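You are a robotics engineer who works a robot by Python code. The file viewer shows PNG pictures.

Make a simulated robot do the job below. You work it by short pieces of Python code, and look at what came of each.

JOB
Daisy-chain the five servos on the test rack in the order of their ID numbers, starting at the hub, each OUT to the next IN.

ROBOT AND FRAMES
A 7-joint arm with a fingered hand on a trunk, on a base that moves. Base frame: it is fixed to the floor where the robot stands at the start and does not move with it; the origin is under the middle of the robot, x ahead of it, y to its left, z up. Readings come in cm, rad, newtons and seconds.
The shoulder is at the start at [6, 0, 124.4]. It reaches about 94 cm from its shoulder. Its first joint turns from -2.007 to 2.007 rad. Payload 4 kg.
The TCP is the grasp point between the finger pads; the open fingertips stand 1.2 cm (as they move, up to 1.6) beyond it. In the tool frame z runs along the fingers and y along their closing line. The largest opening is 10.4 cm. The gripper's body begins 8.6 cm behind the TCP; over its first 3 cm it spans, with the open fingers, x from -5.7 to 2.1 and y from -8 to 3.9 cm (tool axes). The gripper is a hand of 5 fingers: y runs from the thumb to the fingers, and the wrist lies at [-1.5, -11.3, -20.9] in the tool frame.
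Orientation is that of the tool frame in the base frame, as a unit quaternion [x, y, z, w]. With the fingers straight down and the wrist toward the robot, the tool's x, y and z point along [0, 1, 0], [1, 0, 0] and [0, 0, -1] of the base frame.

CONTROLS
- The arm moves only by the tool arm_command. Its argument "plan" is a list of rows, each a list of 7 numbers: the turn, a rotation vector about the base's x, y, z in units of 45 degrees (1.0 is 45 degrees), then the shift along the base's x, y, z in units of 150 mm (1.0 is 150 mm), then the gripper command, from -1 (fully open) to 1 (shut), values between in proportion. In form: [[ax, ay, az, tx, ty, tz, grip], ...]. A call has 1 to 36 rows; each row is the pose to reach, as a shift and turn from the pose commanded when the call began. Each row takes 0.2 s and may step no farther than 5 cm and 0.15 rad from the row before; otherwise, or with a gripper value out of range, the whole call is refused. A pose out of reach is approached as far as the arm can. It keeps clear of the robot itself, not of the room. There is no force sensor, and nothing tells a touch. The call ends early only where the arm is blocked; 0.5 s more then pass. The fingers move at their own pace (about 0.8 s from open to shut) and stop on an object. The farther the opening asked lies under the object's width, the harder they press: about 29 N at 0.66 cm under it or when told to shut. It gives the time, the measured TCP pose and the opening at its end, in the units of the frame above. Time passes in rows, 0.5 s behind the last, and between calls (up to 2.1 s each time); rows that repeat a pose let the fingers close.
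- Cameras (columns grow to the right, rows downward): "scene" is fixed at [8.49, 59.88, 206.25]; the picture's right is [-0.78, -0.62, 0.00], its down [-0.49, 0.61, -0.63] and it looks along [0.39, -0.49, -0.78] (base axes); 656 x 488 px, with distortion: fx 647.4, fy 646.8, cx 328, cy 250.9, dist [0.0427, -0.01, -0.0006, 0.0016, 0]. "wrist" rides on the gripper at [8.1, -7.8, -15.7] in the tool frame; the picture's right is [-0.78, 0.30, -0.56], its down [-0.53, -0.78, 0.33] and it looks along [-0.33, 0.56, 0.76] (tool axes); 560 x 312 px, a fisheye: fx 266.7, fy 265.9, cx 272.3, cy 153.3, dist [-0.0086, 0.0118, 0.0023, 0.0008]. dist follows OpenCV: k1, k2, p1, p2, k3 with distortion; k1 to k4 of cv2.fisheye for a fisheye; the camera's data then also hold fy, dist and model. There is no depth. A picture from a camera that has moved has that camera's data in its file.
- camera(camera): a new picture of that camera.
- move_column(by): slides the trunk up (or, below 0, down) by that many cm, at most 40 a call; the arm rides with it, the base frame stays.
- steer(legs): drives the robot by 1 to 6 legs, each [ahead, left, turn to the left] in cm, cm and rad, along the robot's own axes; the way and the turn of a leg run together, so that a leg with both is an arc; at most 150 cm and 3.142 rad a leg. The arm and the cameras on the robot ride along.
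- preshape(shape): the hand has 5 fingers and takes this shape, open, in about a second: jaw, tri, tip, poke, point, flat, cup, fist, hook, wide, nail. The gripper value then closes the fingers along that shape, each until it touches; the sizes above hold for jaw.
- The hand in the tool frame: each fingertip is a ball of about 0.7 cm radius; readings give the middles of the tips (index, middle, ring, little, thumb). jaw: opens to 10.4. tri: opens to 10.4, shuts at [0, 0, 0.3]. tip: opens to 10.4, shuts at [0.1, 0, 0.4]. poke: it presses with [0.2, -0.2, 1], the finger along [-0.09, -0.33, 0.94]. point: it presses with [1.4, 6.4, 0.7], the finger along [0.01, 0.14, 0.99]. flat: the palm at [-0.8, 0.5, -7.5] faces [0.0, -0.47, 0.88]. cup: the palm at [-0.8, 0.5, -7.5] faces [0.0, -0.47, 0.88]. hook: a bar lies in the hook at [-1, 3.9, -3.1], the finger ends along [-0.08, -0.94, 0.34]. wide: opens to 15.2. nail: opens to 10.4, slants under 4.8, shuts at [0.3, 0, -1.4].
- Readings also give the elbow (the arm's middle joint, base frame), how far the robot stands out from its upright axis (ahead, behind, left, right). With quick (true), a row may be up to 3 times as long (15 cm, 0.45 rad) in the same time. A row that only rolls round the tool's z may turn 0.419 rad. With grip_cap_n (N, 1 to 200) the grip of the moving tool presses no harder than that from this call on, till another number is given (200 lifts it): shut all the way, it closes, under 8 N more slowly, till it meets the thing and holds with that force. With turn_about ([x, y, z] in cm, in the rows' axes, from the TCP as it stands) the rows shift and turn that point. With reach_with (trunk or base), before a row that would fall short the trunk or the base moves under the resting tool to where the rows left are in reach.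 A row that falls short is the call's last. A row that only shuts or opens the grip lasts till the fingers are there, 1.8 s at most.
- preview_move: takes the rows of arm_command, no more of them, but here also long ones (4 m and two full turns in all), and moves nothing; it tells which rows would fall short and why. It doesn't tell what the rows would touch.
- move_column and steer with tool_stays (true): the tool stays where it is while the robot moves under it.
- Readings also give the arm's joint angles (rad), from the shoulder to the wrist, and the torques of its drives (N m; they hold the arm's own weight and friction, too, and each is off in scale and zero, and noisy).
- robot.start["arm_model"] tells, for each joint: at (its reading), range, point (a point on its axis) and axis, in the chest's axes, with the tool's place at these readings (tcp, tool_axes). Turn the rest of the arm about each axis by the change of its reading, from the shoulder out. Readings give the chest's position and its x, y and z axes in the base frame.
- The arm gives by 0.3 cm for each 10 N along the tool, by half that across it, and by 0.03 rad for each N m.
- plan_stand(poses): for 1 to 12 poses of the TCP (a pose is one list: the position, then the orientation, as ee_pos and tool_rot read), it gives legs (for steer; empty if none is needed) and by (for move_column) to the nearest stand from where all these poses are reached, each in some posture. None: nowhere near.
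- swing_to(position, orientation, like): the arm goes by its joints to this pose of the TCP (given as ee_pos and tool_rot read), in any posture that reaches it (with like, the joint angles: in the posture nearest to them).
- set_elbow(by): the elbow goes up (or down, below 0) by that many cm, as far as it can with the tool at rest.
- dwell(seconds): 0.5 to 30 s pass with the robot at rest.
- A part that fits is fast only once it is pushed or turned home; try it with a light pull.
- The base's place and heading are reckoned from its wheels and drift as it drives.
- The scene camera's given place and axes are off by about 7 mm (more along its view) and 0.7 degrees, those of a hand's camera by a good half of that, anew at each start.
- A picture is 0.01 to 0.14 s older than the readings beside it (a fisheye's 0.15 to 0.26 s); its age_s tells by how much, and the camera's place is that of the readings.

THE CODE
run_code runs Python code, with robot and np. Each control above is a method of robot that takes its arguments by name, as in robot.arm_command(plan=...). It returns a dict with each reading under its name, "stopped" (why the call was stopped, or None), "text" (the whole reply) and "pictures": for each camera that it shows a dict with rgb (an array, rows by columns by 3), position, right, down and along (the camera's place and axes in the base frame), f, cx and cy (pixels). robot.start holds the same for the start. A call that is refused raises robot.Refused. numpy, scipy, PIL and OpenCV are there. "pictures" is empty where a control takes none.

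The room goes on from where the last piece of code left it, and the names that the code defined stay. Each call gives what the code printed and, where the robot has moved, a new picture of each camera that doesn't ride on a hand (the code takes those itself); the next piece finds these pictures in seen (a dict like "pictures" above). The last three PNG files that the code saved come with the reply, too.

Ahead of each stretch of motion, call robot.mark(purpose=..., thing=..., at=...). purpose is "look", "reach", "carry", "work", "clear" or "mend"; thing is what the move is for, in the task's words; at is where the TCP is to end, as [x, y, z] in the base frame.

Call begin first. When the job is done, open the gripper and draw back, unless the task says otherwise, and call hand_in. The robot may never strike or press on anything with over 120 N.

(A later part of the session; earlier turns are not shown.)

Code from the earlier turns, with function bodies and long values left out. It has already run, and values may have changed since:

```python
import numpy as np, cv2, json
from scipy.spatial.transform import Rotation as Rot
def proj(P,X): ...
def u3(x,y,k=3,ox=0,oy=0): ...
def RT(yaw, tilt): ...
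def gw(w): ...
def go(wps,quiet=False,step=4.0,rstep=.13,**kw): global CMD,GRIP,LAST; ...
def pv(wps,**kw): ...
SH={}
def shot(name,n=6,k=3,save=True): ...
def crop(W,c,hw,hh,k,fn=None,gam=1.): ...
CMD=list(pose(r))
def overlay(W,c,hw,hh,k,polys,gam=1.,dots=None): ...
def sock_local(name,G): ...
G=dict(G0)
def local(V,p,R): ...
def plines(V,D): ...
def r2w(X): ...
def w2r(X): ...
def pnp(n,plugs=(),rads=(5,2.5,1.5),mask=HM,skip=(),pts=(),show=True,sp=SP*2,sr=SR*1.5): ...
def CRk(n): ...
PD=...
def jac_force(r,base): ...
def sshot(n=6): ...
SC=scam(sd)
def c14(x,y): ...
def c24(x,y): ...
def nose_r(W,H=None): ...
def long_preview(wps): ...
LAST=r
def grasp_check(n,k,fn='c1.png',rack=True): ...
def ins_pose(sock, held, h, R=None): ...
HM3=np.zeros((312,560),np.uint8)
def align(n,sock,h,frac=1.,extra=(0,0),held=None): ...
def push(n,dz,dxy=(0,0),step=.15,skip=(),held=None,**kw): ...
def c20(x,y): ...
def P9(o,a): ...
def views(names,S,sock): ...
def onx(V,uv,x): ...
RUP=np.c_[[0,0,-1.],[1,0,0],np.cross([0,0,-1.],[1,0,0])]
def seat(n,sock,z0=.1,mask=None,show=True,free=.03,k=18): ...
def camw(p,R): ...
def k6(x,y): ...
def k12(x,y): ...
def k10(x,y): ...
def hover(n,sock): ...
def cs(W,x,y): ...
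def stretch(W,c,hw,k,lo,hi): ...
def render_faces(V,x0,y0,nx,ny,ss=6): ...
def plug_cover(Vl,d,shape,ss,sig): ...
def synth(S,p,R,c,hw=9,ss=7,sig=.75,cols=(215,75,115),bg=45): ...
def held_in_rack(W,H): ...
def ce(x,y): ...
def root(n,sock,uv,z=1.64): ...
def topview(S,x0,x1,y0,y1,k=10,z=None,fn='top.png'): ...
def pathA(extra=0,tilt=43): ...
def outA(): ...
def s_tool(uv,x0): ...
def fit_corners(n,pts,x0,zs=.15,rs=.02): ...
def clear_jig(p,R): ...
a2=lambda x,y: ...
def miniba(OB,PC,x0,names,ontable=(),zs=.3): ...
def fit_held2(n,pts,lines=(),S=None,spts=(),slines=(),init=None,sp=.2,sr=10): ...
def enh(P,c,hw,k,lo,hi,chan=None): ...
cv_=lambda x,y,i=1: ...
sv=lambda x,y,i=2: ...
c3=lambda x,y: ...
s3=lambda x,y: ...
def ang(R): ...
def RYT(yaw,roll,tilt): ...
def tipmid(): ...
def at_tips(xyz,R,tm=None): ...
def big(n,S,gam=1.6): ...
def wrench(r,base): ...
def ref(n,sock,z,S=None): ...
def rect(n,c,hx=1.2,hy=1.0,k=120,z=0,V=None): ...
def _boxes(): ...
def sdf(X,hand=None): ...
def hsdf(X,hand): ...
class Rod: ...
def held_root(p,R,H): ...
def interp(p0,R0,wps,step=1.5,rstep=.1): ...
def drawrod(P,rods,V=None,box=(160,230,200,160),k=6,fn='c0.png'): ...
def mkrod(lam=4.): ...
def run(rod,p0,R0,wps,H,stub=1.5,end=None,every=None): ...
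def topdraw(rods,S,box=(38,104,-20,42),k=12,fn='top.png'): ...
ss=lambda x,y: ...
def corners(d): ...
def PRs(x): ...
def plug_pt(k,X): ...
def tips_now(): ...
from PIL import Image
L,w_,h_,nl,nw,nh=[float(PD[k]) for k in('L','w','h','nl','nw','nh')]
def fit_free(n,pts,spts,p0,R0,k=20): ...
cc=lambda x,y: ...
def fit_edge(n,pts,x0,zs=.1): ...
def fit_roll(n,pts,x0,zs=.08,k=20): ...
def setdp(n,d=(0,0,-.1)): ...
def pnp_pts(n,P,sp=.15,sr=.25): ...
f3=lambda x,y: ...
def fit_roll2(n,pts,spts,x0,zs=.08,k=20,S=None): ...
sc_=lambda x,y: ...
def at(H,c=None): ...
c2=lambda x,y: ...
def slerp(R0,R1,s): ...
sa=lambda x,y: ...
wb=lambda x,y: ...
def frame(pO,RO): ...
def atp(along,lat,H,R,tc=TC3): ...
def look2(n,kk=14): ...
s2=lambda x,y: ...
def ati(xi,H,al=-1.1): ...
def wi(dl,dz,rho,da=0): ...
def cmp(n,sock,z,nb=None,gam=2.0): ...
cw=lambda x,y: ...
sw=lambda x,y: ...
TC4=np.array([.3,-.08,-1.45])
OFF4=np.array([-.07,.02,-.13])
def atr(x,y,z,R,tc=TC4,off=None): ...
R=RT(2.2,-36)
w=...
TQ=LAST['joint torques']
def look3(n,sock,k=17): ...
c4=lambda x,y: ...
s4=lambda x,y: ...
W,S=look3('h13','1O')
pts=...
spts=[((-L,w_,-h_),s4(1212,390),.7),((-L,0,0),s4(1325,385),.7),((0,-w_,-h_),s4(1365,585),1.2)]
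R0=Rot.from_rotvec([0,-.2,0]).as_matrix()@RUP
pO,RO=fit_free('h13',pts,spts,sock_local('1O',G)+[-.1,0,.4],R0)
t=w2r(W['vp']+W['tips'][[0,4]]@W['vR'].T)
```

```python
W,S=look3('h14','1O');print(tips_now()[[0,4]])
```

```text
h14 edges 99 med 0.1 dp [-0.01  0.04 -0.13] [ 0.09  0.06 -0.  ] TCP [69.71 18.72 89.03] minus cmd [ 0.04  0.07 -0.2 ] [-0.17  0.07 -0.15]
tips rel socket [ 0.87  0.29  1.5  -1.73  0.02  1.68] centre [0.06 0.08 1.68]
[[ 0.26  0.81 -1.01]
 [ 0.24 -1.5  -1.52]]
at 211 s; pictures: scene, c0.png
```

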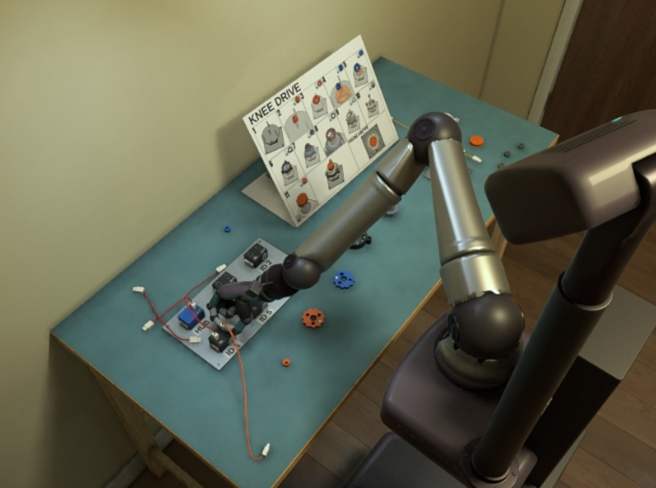

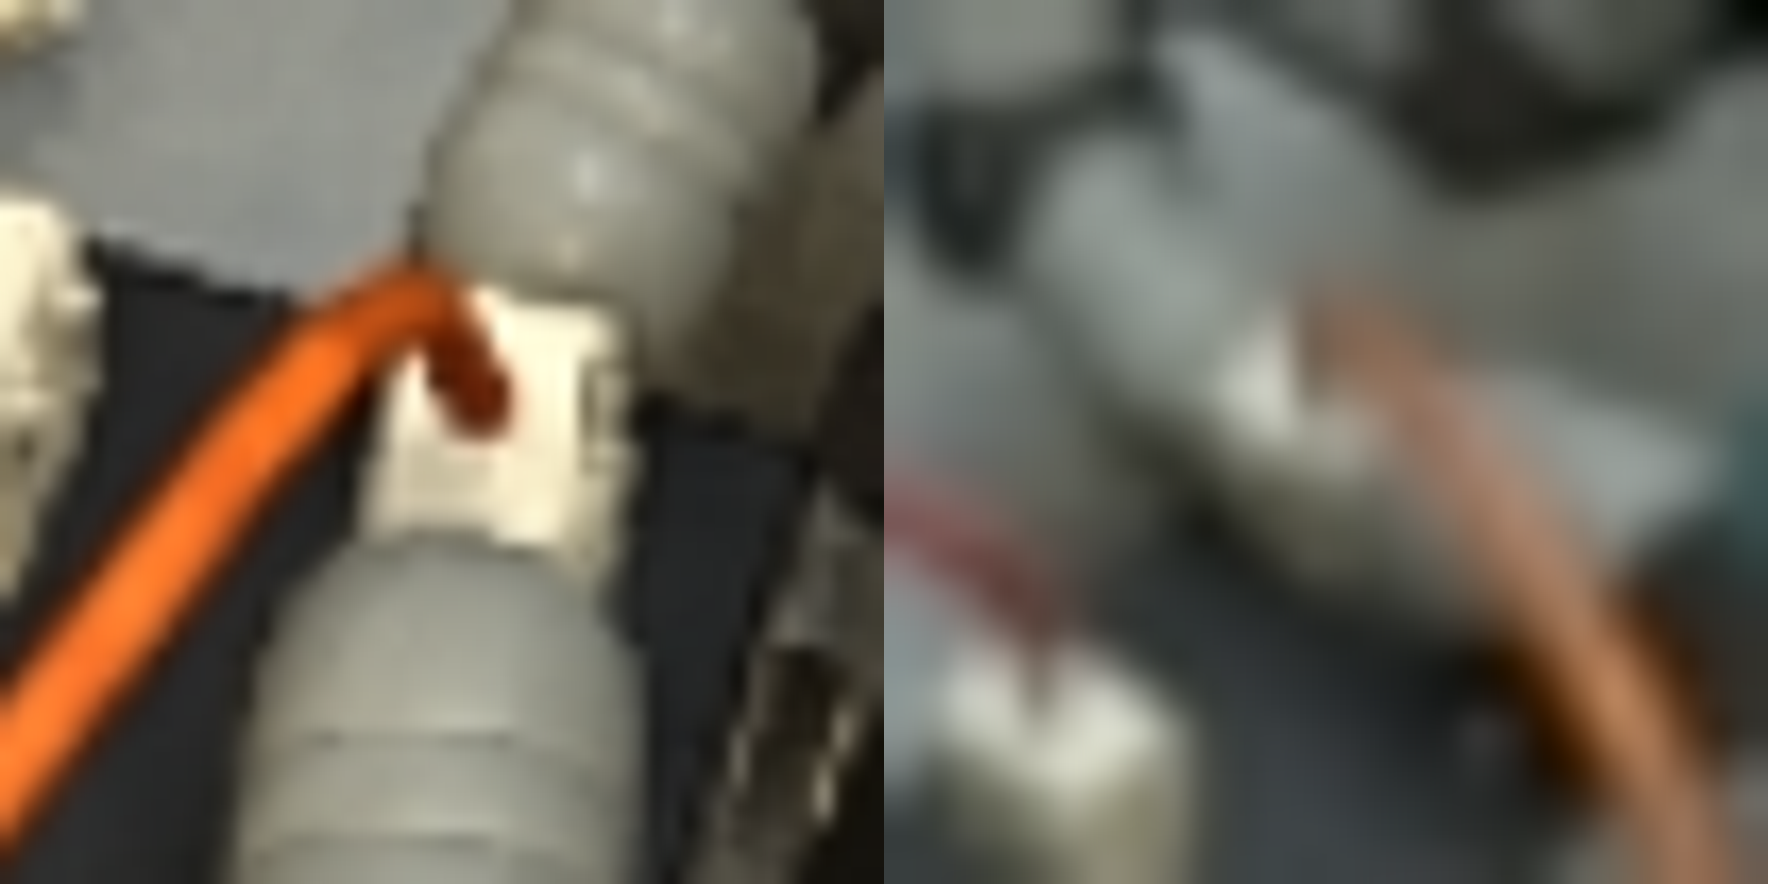

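```python
pts=[((-L,w_,h_),c4(612,312),.7),((-L,w_,-h_),c4(425,272),1.2),((-L,-w_,h_),c4(540,565),.8),((-L,-w_,-h_),c4(355,525),.7),((-L,0,0),c4(482,412),.6),((0,w_,h_),c4(640,450),1.5)]
R0=Rot.from_rotvec([0,-.1,0]).as_matrix()@RUP
pO,RO=fit_free('h14',pts,spts,sock_local('1O',G)+[-.1,0,.4],R0)
print('nose tip',pO+RO[:,0]*nl,'rear',pO-RO[:,0]*L)
t=w2r(W['vp']+tips_now()[[0,4]]@W['vR'].T);print((t-pO)@RO,t-sock_local('1O',G))
```

```text
res [ 0.1 -1.   0.5 -0.5 -0.3  0.4 -0.1  0.4  0.3  0.2 -0.2  0.3  0.   0.   0.1  0.6  0.6  0.7] sd [0.13 0.1  0.18]
shoulder [-4.54  9.25  0.65] [69.56 18.09 89.35] axis [ 0.08 -0.06 -1.  ] width [1.   0.03 0.08] thick [ 0.03 -1.    0.06]
nose tip [-4.49  9.21 -0.08] rear [-4.67  9.35  2.27]
[[-0.58  1.05 -0.18]
 [-1.15 -1.24  0.08]] [[ 0.95  0.3   1.3 ]
 [-1.36 -0.    1.7 ]]
at 211 s; pictures: scene, c1.png
```

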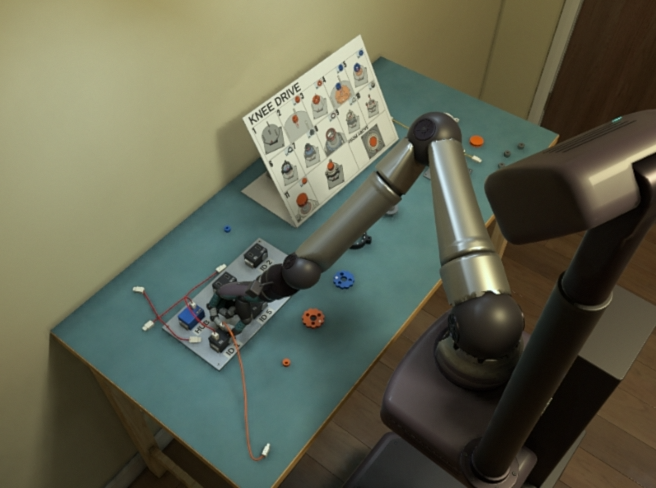

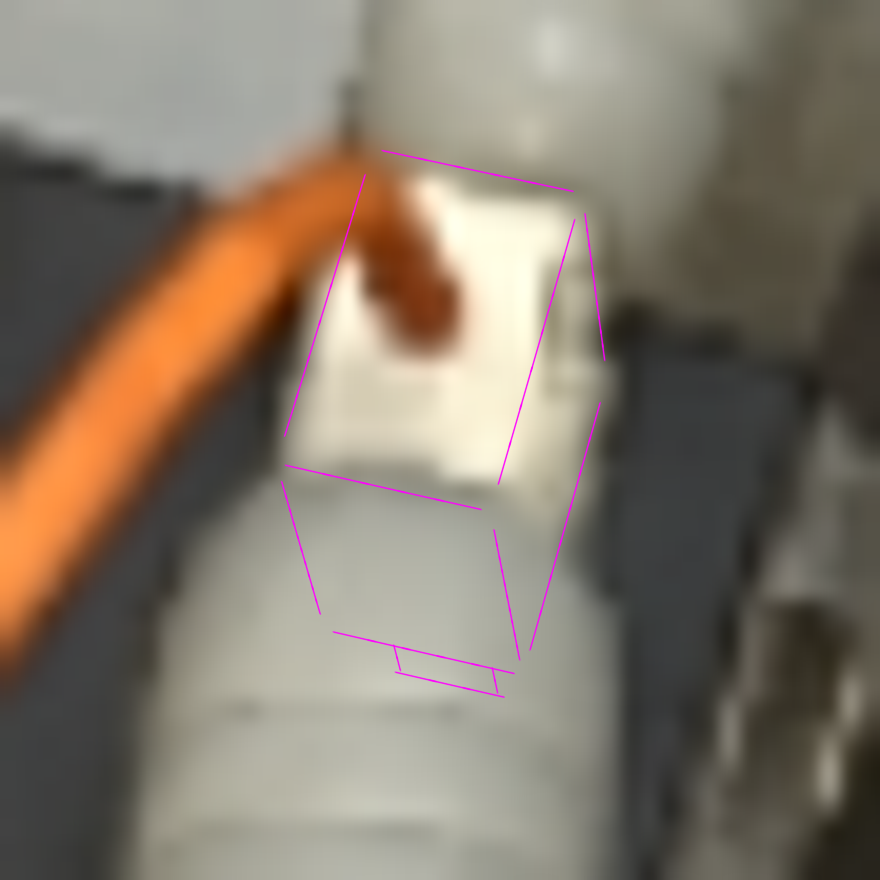

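```python
robot.mark(purpose='work',thing='orange lead plug into ID 1 OUT',at=[float(x) for x in CMD[0]-[0,0,1.]])
go([(CMD[0]+[.08,-.08,-.2],None,None),(CMD[0]+[.08,-.08,-.6],None,None,.2)],grip_cap_n=12);print(jac_force(LAST,TQ))
W,S=look3('h15','1O')
```

```text
t 211.8 n 3 pos [69.61 18.59 88.77] err [-0.15  0.01  0.14] roterr [-0.08  0.04 -0.23] w 0.6 q [ 0.69  1.3   0.98  2.    0.34 -0.41 -0.68] tips [0.93, 0.8, -1.35] [0.54, -1.41, -1.56] chest [17.18, -0.0, 116.75]
[1.57 0.63 4.31]
h15 edges 101 med 0.09 dp [ 0.1   0.01 -0.03] [-0.01  0.03  0.02] TCP [69.71 18.6  88.74] minus cmd [-0.05  0.03  0.11] [-0.08  0.07 -0.21]
tips rel socket [ 0.93  0.52  1.68 -1.28  0.09  1.62] centre [ 0.05 -0.04  1.39]
at 212 s; pictures: scene, c0.png
```

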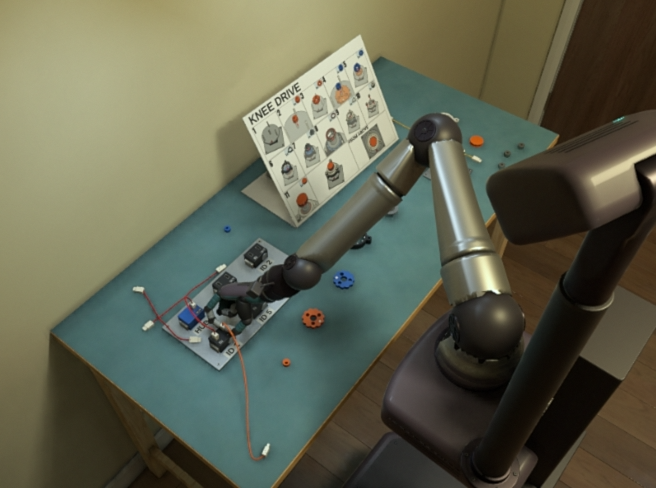

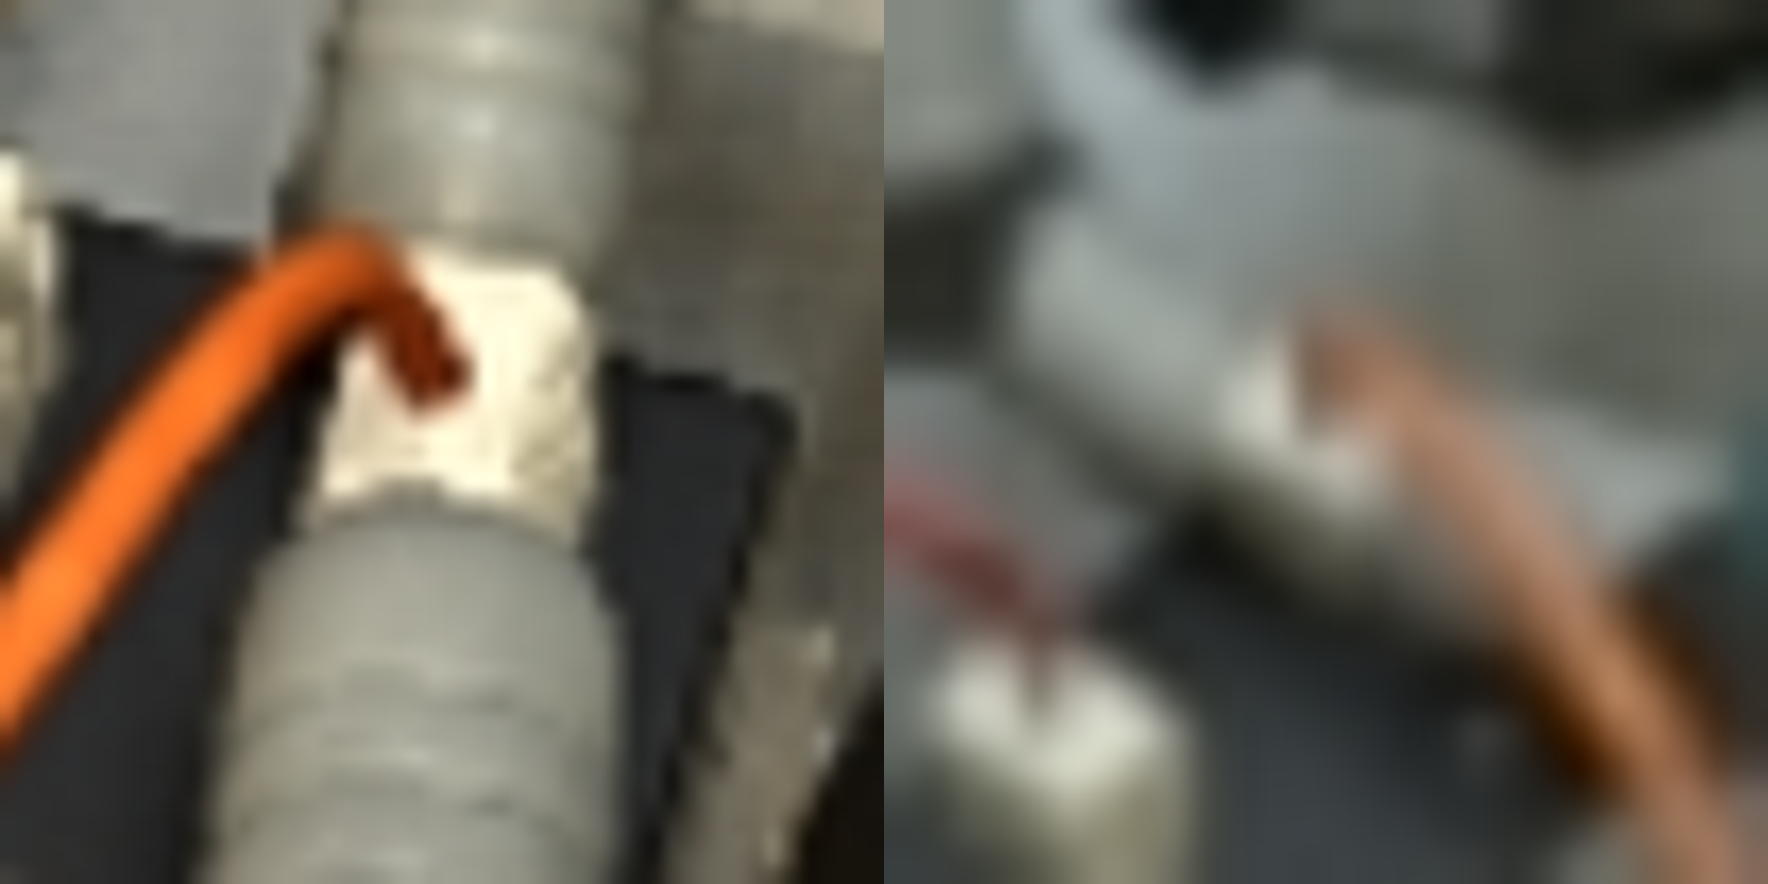

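```python
go([(CMD[0]+[.02,-.1,-.55],None,None,.19)],grip_cap_n=13);print(jac_force(LAST,TQ))
W,S=look3('h16','1O')
```

```text
t 213.0 n 3 pos [69.87 18.52 88.15] err [0.09 0.04 0.07] roterr [-0.18  0.09 -0.13] w 0.58 q [ 0.69  1.32  0.97  1.99  0.32 -0.41 -0.68] tips [0.45, 0.83, -1.36] [0.48, -1.36, -1.43] chest [17.24, -0.09, 116.58]
[4.2  1.84 2.38]
h16 edges 106 med 0.1 dp [ 0.01  0.04 -0.02] [ 0.07 -0.01 -0.01] TCP [69.88 18.56 88.13] minus cmd [0.1  0.09 0.05] [-0.11  0.08 -0.14]
tips rel socket [ 1.13  0.08  0.8  -1.06  0.07  0.88] centre [ 0.22 -0.09  0.79]
at 213 s; pictures: scene, c0.png
```

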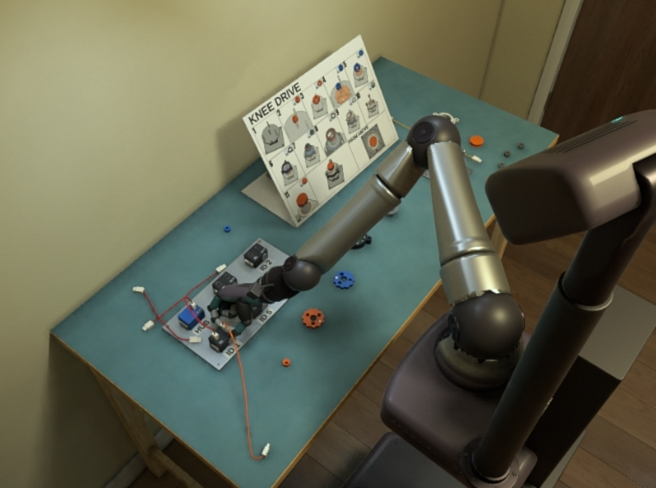

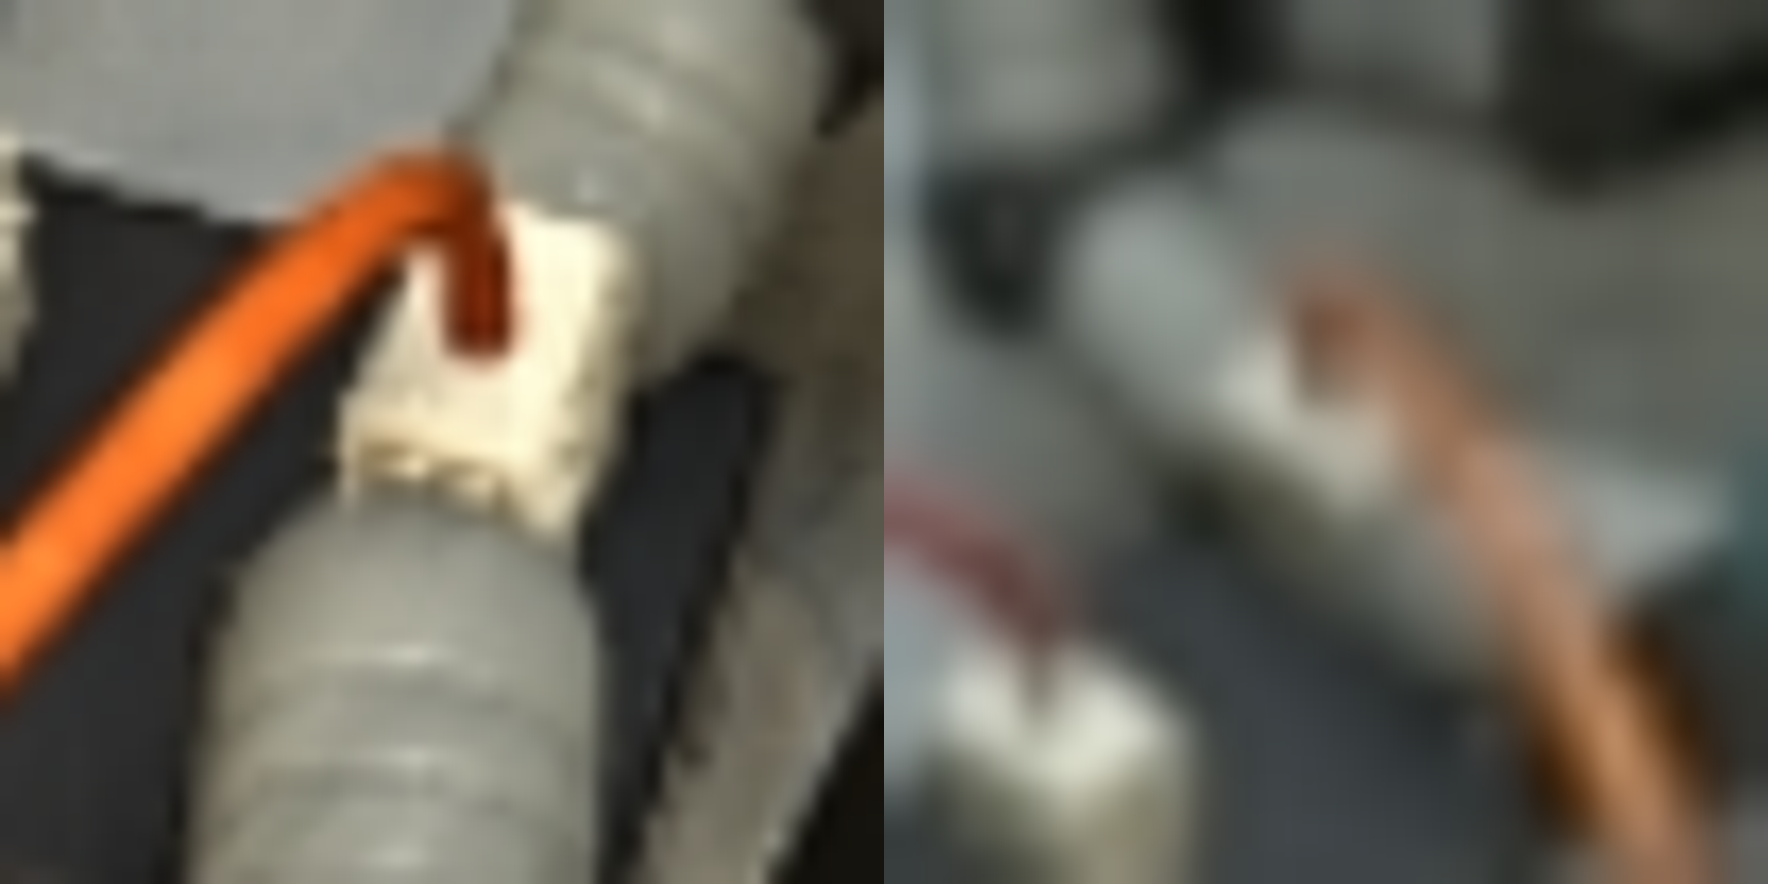

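```python
def cmp3(n,sock,zs=(0,)):
    W=SH[n];S=W['S'];V=CRk(n);cols=[(255,0,255),(0,255,0)]
    a=overlay(W,(268,198),26,26,17,[(l,c) for z,c in zip(zs,cols) for l in plines(local(V,sock_local(sock,G)+[0,0,z],RUP),PD)],gam=1.2)
    b=overlay(S,W['so']+13,13,13,34,[(l,c) for z,c in zip(zs,cols) for l in plines(local(SC,sock_local(sock,G)+[0,0,z],RUP),PD)],gam=.8)
    Image.fromarray(np.hstack([a,b])).save('c1.png')
W,S=look3('h17','1O');cmp3('h17','1O',(0,.5))
```

```text
h17 edges 107 med 0.1 dp [ 0.    0.04 -0.02] [ 0.08 -0.02 -0.01] TCP [69.87 18.56 88.13] minus cmd [0.1  0.08 0.05] [-0.1   0.06 -0.14]
tips rel socket [ 1.12  0.08  0.8  -1.07  0.07  0.88] centre [ 0.21 -0.09  0.79]
at 213 s; pictures: c0.png, c1.png
```

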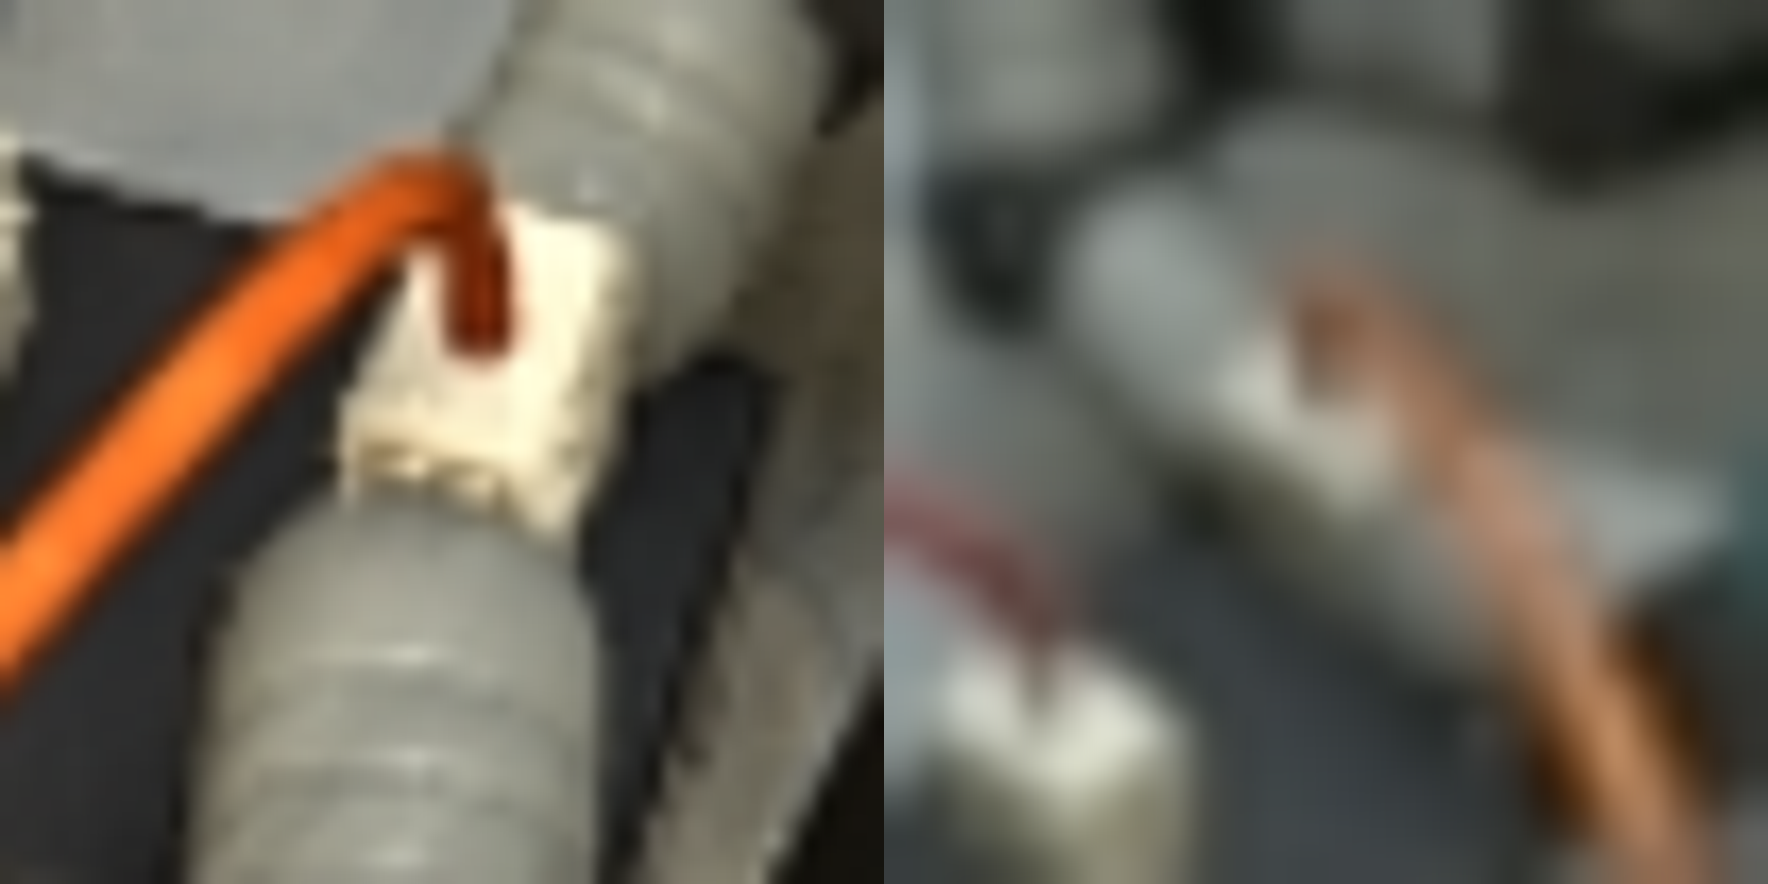

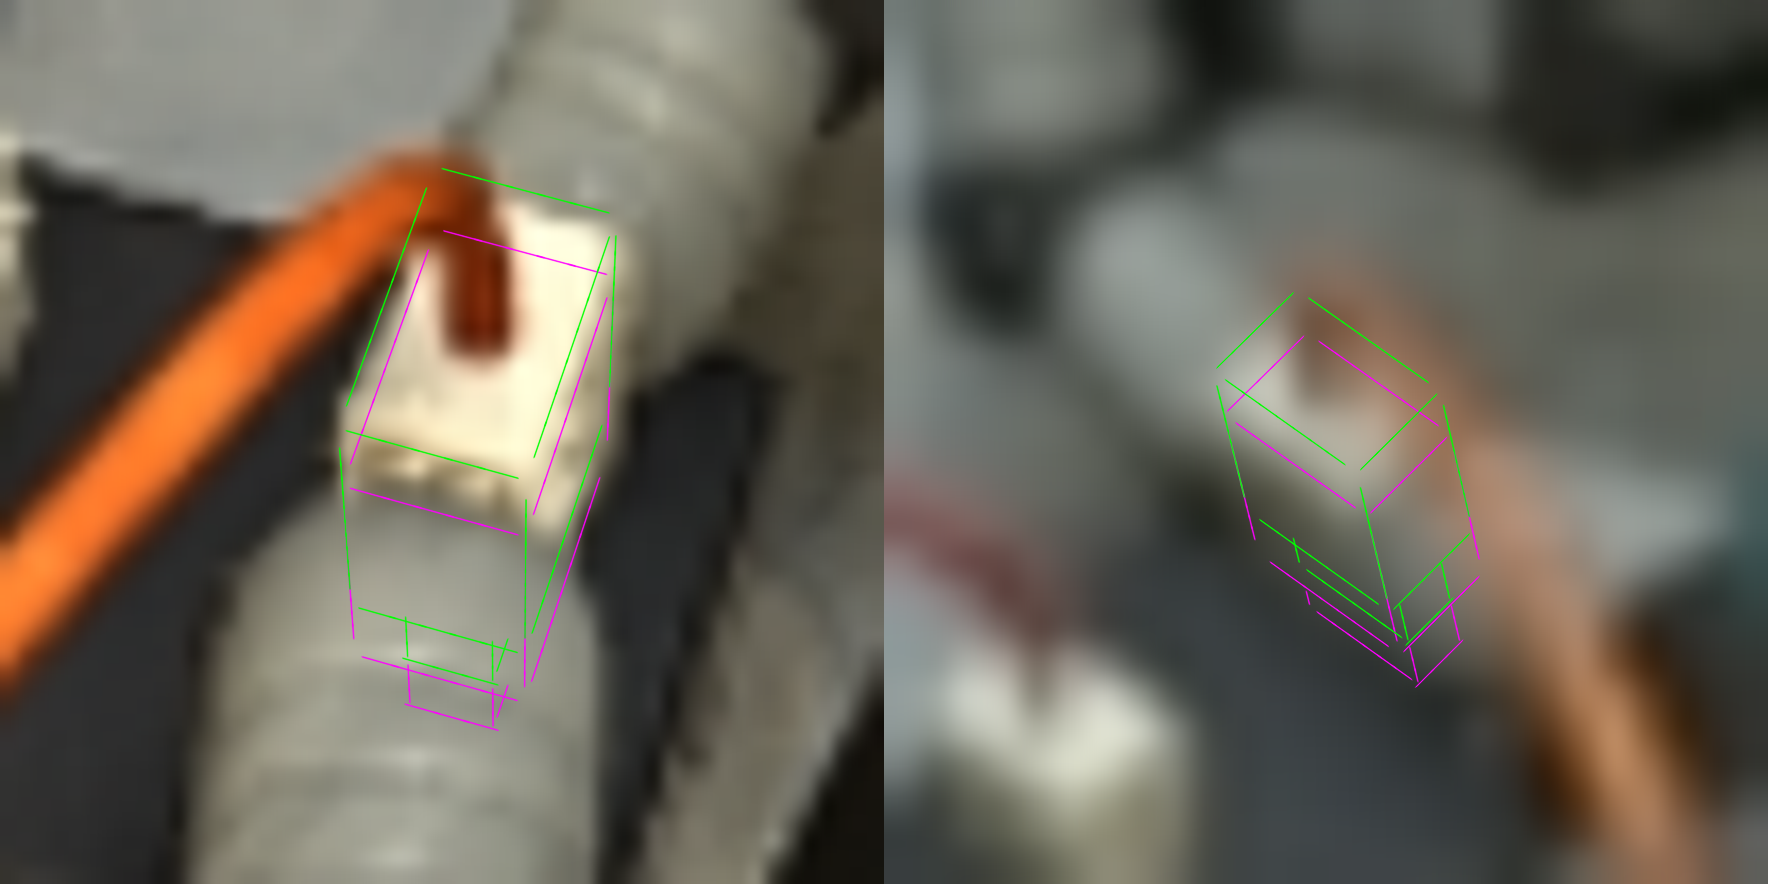

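```python
s0=sock_local('1O',G);R=RT(2.2,-22);OFF4=np.array([0,.02,-.17])
w=[(CMD[0]+[-.1,0,.1],None,gw(2.0)),(atr(s0[0],s0[1]-.05,2.0,slerp(CMD[1],R,.5)),slerp(CMD[1],R,.5),None),(atr(s0[0],s0[1],3.1,R),R,None)]
go(w,rstep=.14,grip_cap_n=13);TQ=LAST['joint torques']
W,S=look3('h18','1O');cmp3('h18','1O',(0,.5))
```

```text
t 214.2 n 3 pos [69.58 18.17 90.37] err [-0.09 -0.11 -0.14] roterr [ 0.17  0.11 -0.2 ] w 2.08 q [ 0.46  1.01  0.84  2.02  0.61 -0.45 -0.72] tips [0.24, 1.82, -1.43] [0.35, -1.73, -1.51] chest [17.24, -0.05, 116.58]
h18 edges 46 med 0.09 dp [-0.02  0.24 -0.07] [-0.02  0.03  0.  ] TCP [69.56 18.41 90.3 ] minus cmd [-0.11  0.12 -0.21] [ 0.15  0.14 -0.2 ]
tips rel socket [ 1.8   0.05  3.01 -1.75  0.13  3.13] centre [-0.1   0.11  3.06]
at 214 s; pictures: scene, c0.png, c1.png
```

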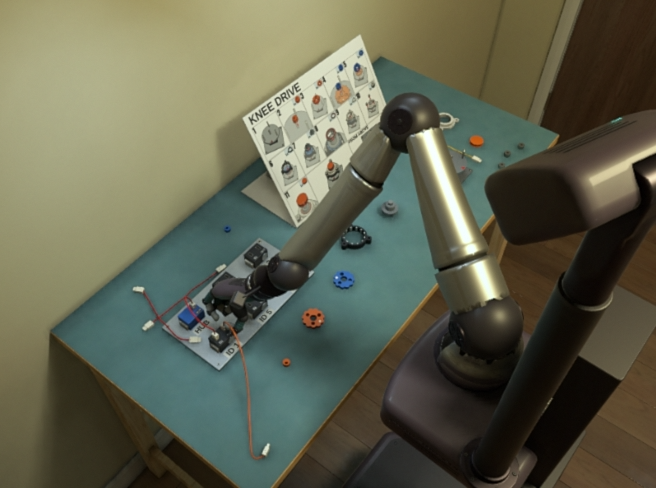

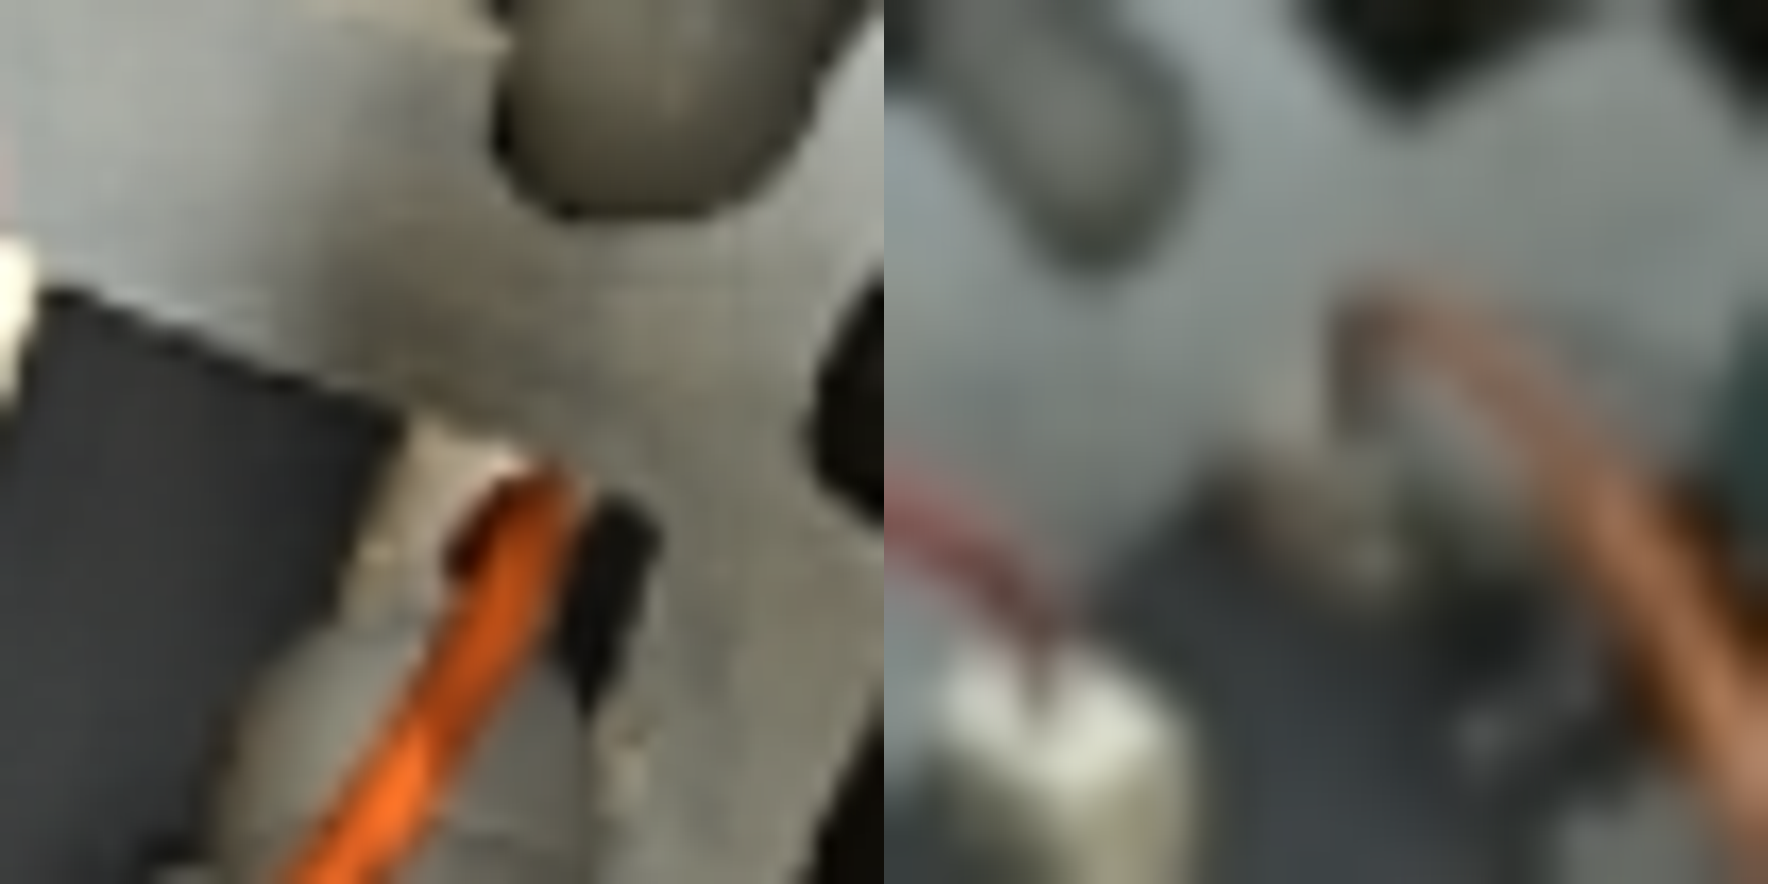

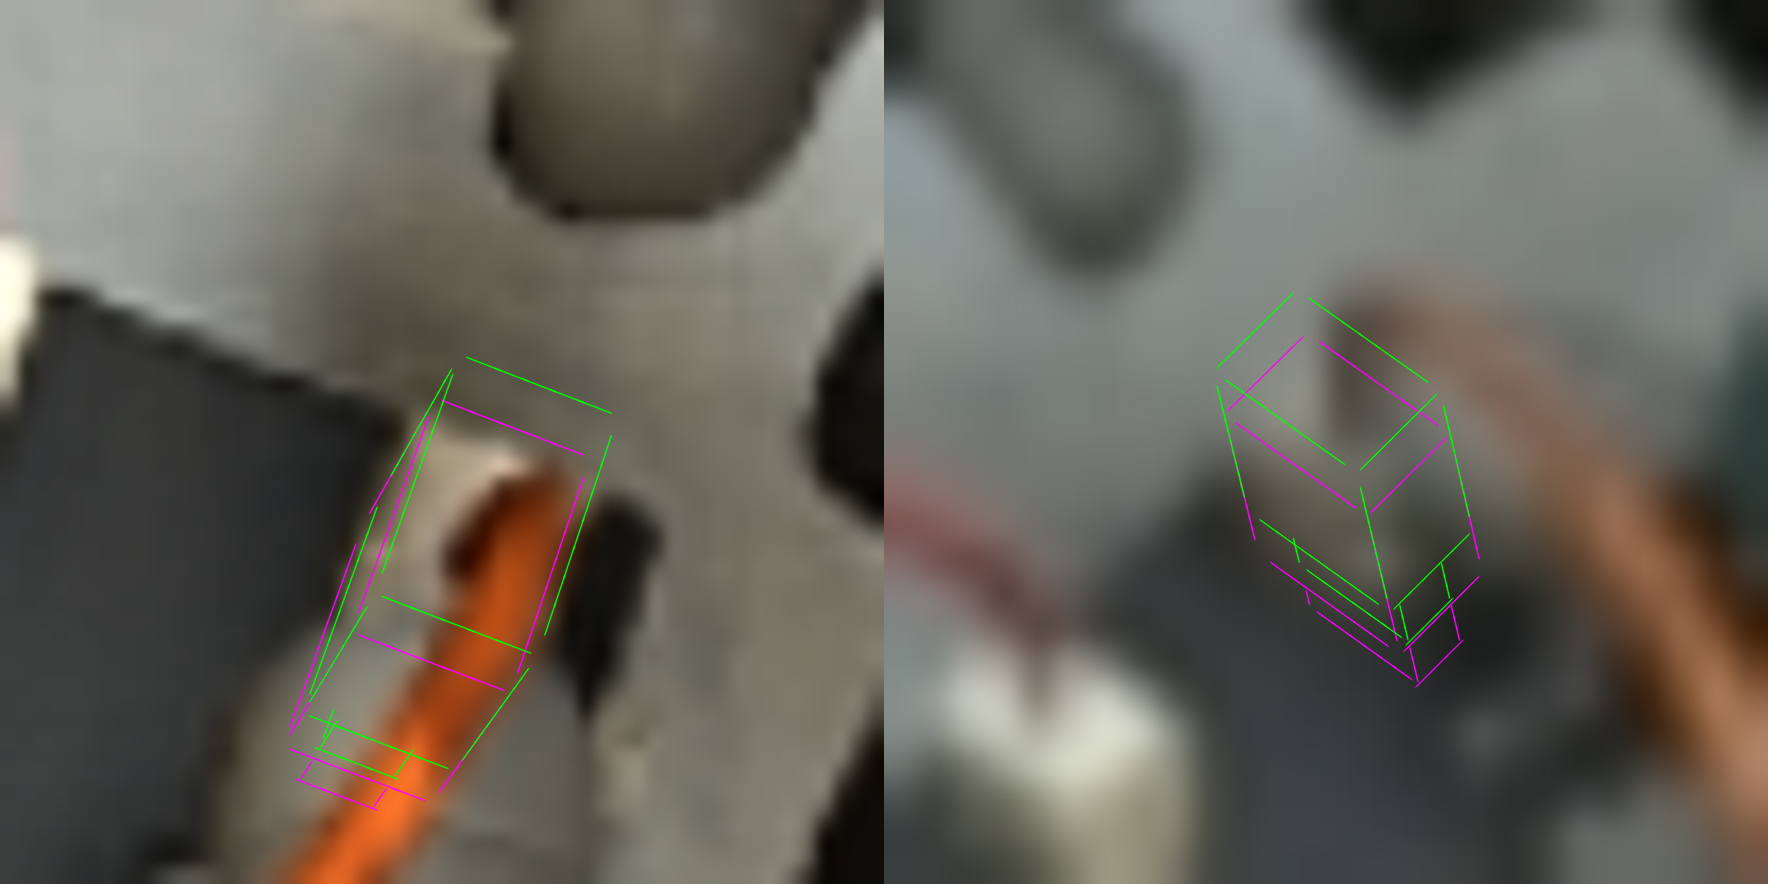

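```python
p1=CMD[0]+[.1,-.1,0]
go([(p1+[0,0,-.15],None,gw(.45)),(p1+[0,0,-.4],None,None),(p1+[0,0,-.65],None,None)],grip_cap_n=13);print(jac_force(LAST,TQ))
W,S=look3('h19','1O')
```

```text
t 215.6 n 3 pos [69.7  18.27 89.71] err [-0.07  0.09 -0.15] roterr [ 0.17  0.27 -0.17] w 0.54 q [ 0.46  1.03  0.84  2.01  0.59 -0.46 -0.72] tips [0.48, 0.76, -1.5] [0.35, -0.94, -1.58] chest [17.24, -0.05, 116.58]
[-0.21  0.56  0.53]
h19 edges 46 med 0.09 dp [-0.01 -0.03  0.  ] [-0.04 -0.05  0.01] TCP [69.69 18.24 89.71] minus cmd [-0.08  0.06 -0.15] [ 0.13  0.21 -0.16]
tips rel socket [ 0.86  0.08  2.58 -0.84 -0.07  2.61] centre [ 0.02 -0.07  2.47]
at 216 s; pictures: scene, c0.png
```

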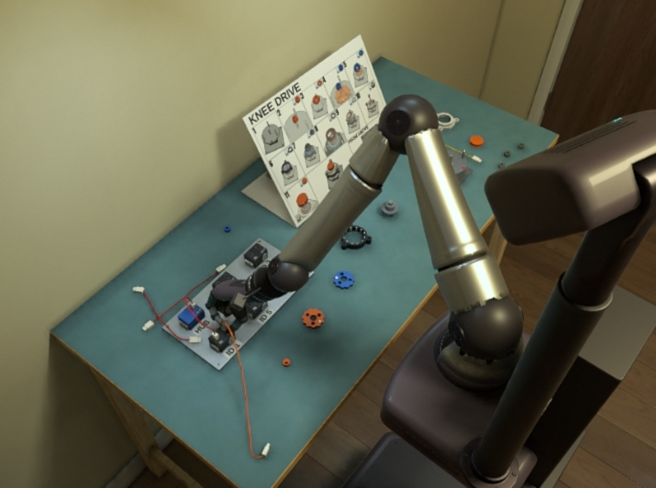

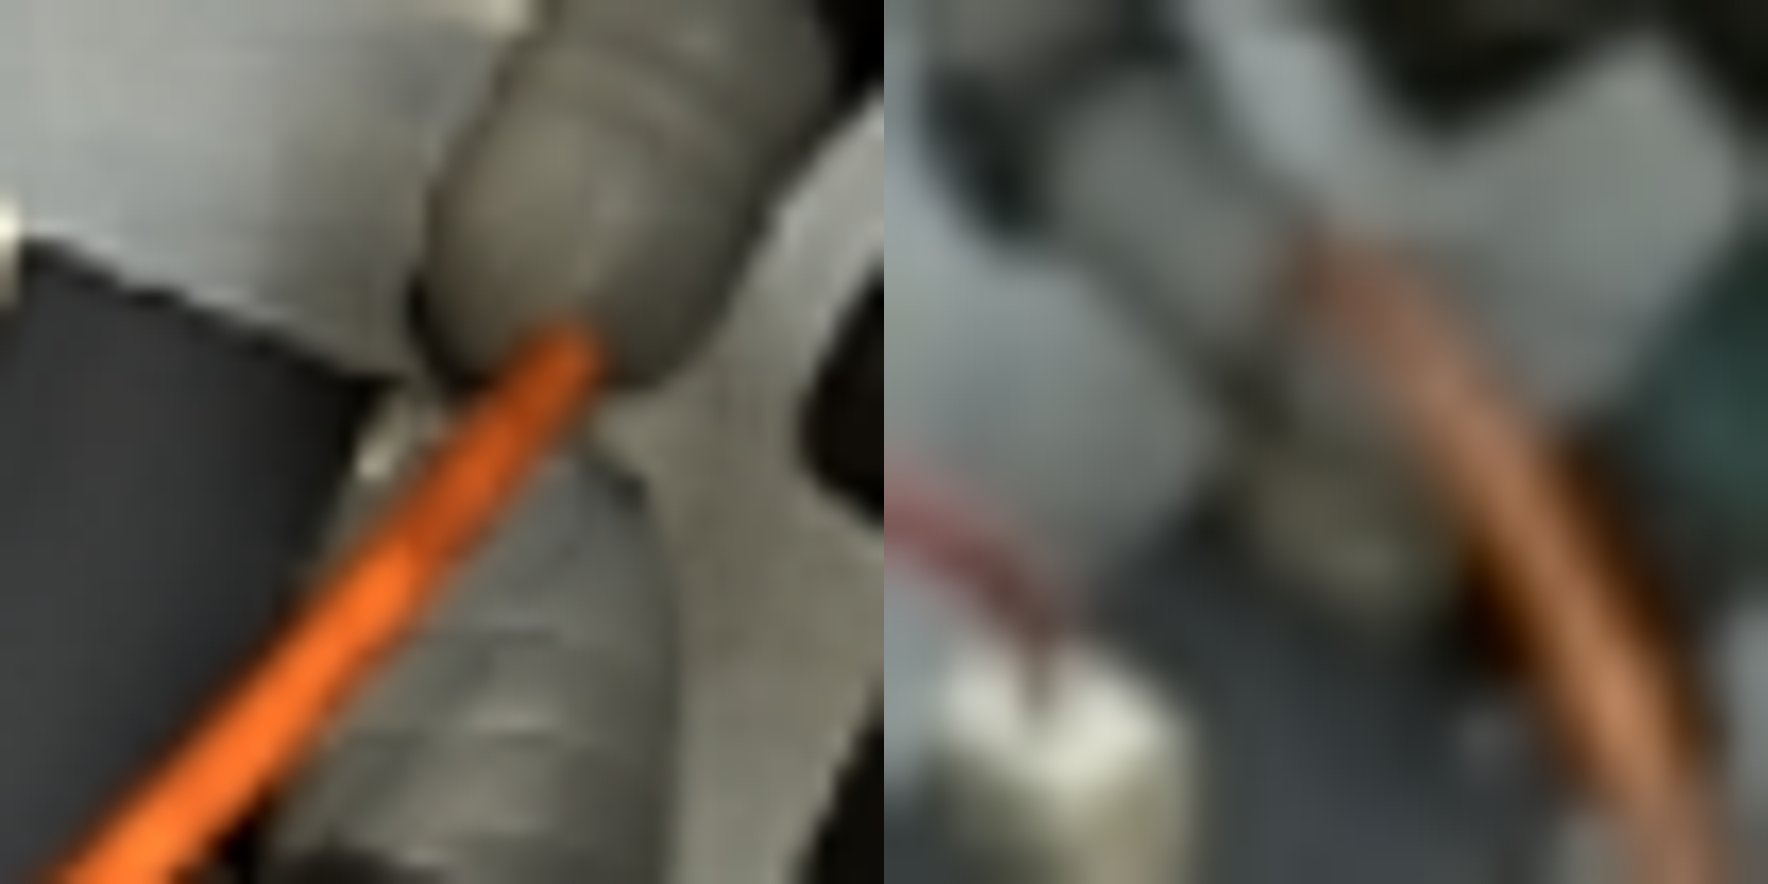

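```python
go([(CMD[0]+[0,.05,-.65],None,None,.22)],grip_cap_n=13);print(jac_force(LAST,TQ))
W,S=look3('h20','1O')
```

```text
t 216.9 n 3 pos [69.66 18.21 89.45] err [-0.11 -0.02  0.24] roterr [ 0.19 -0.06 -0.15] w 0.3 q [ 0.46  1.04  0.84  2.01  0.58 -0.47 -0.72] tips [0.41, 0.65, -1.5] [0.35, -0.94, -1.58] chest [17.19, -0.02, 116.65]
[ 0.25 -0.45  9.09]
h20 edges 46 med 0.1 dp [0.04 0.04 0.05] [-0.02 -0.   -0.05] TCP [69.7  18.25 89.5 ] minus cmd [-0.07  0.02  0.28] [ 0.17 -0.06 -0.2 ]
tips rel socket [ 0.75  0.03  2.34 -0.84 -0.05  2.39] centre [ 0.02 -0.05  2.25]
at 217 s; pictures: scene, c0.png
```

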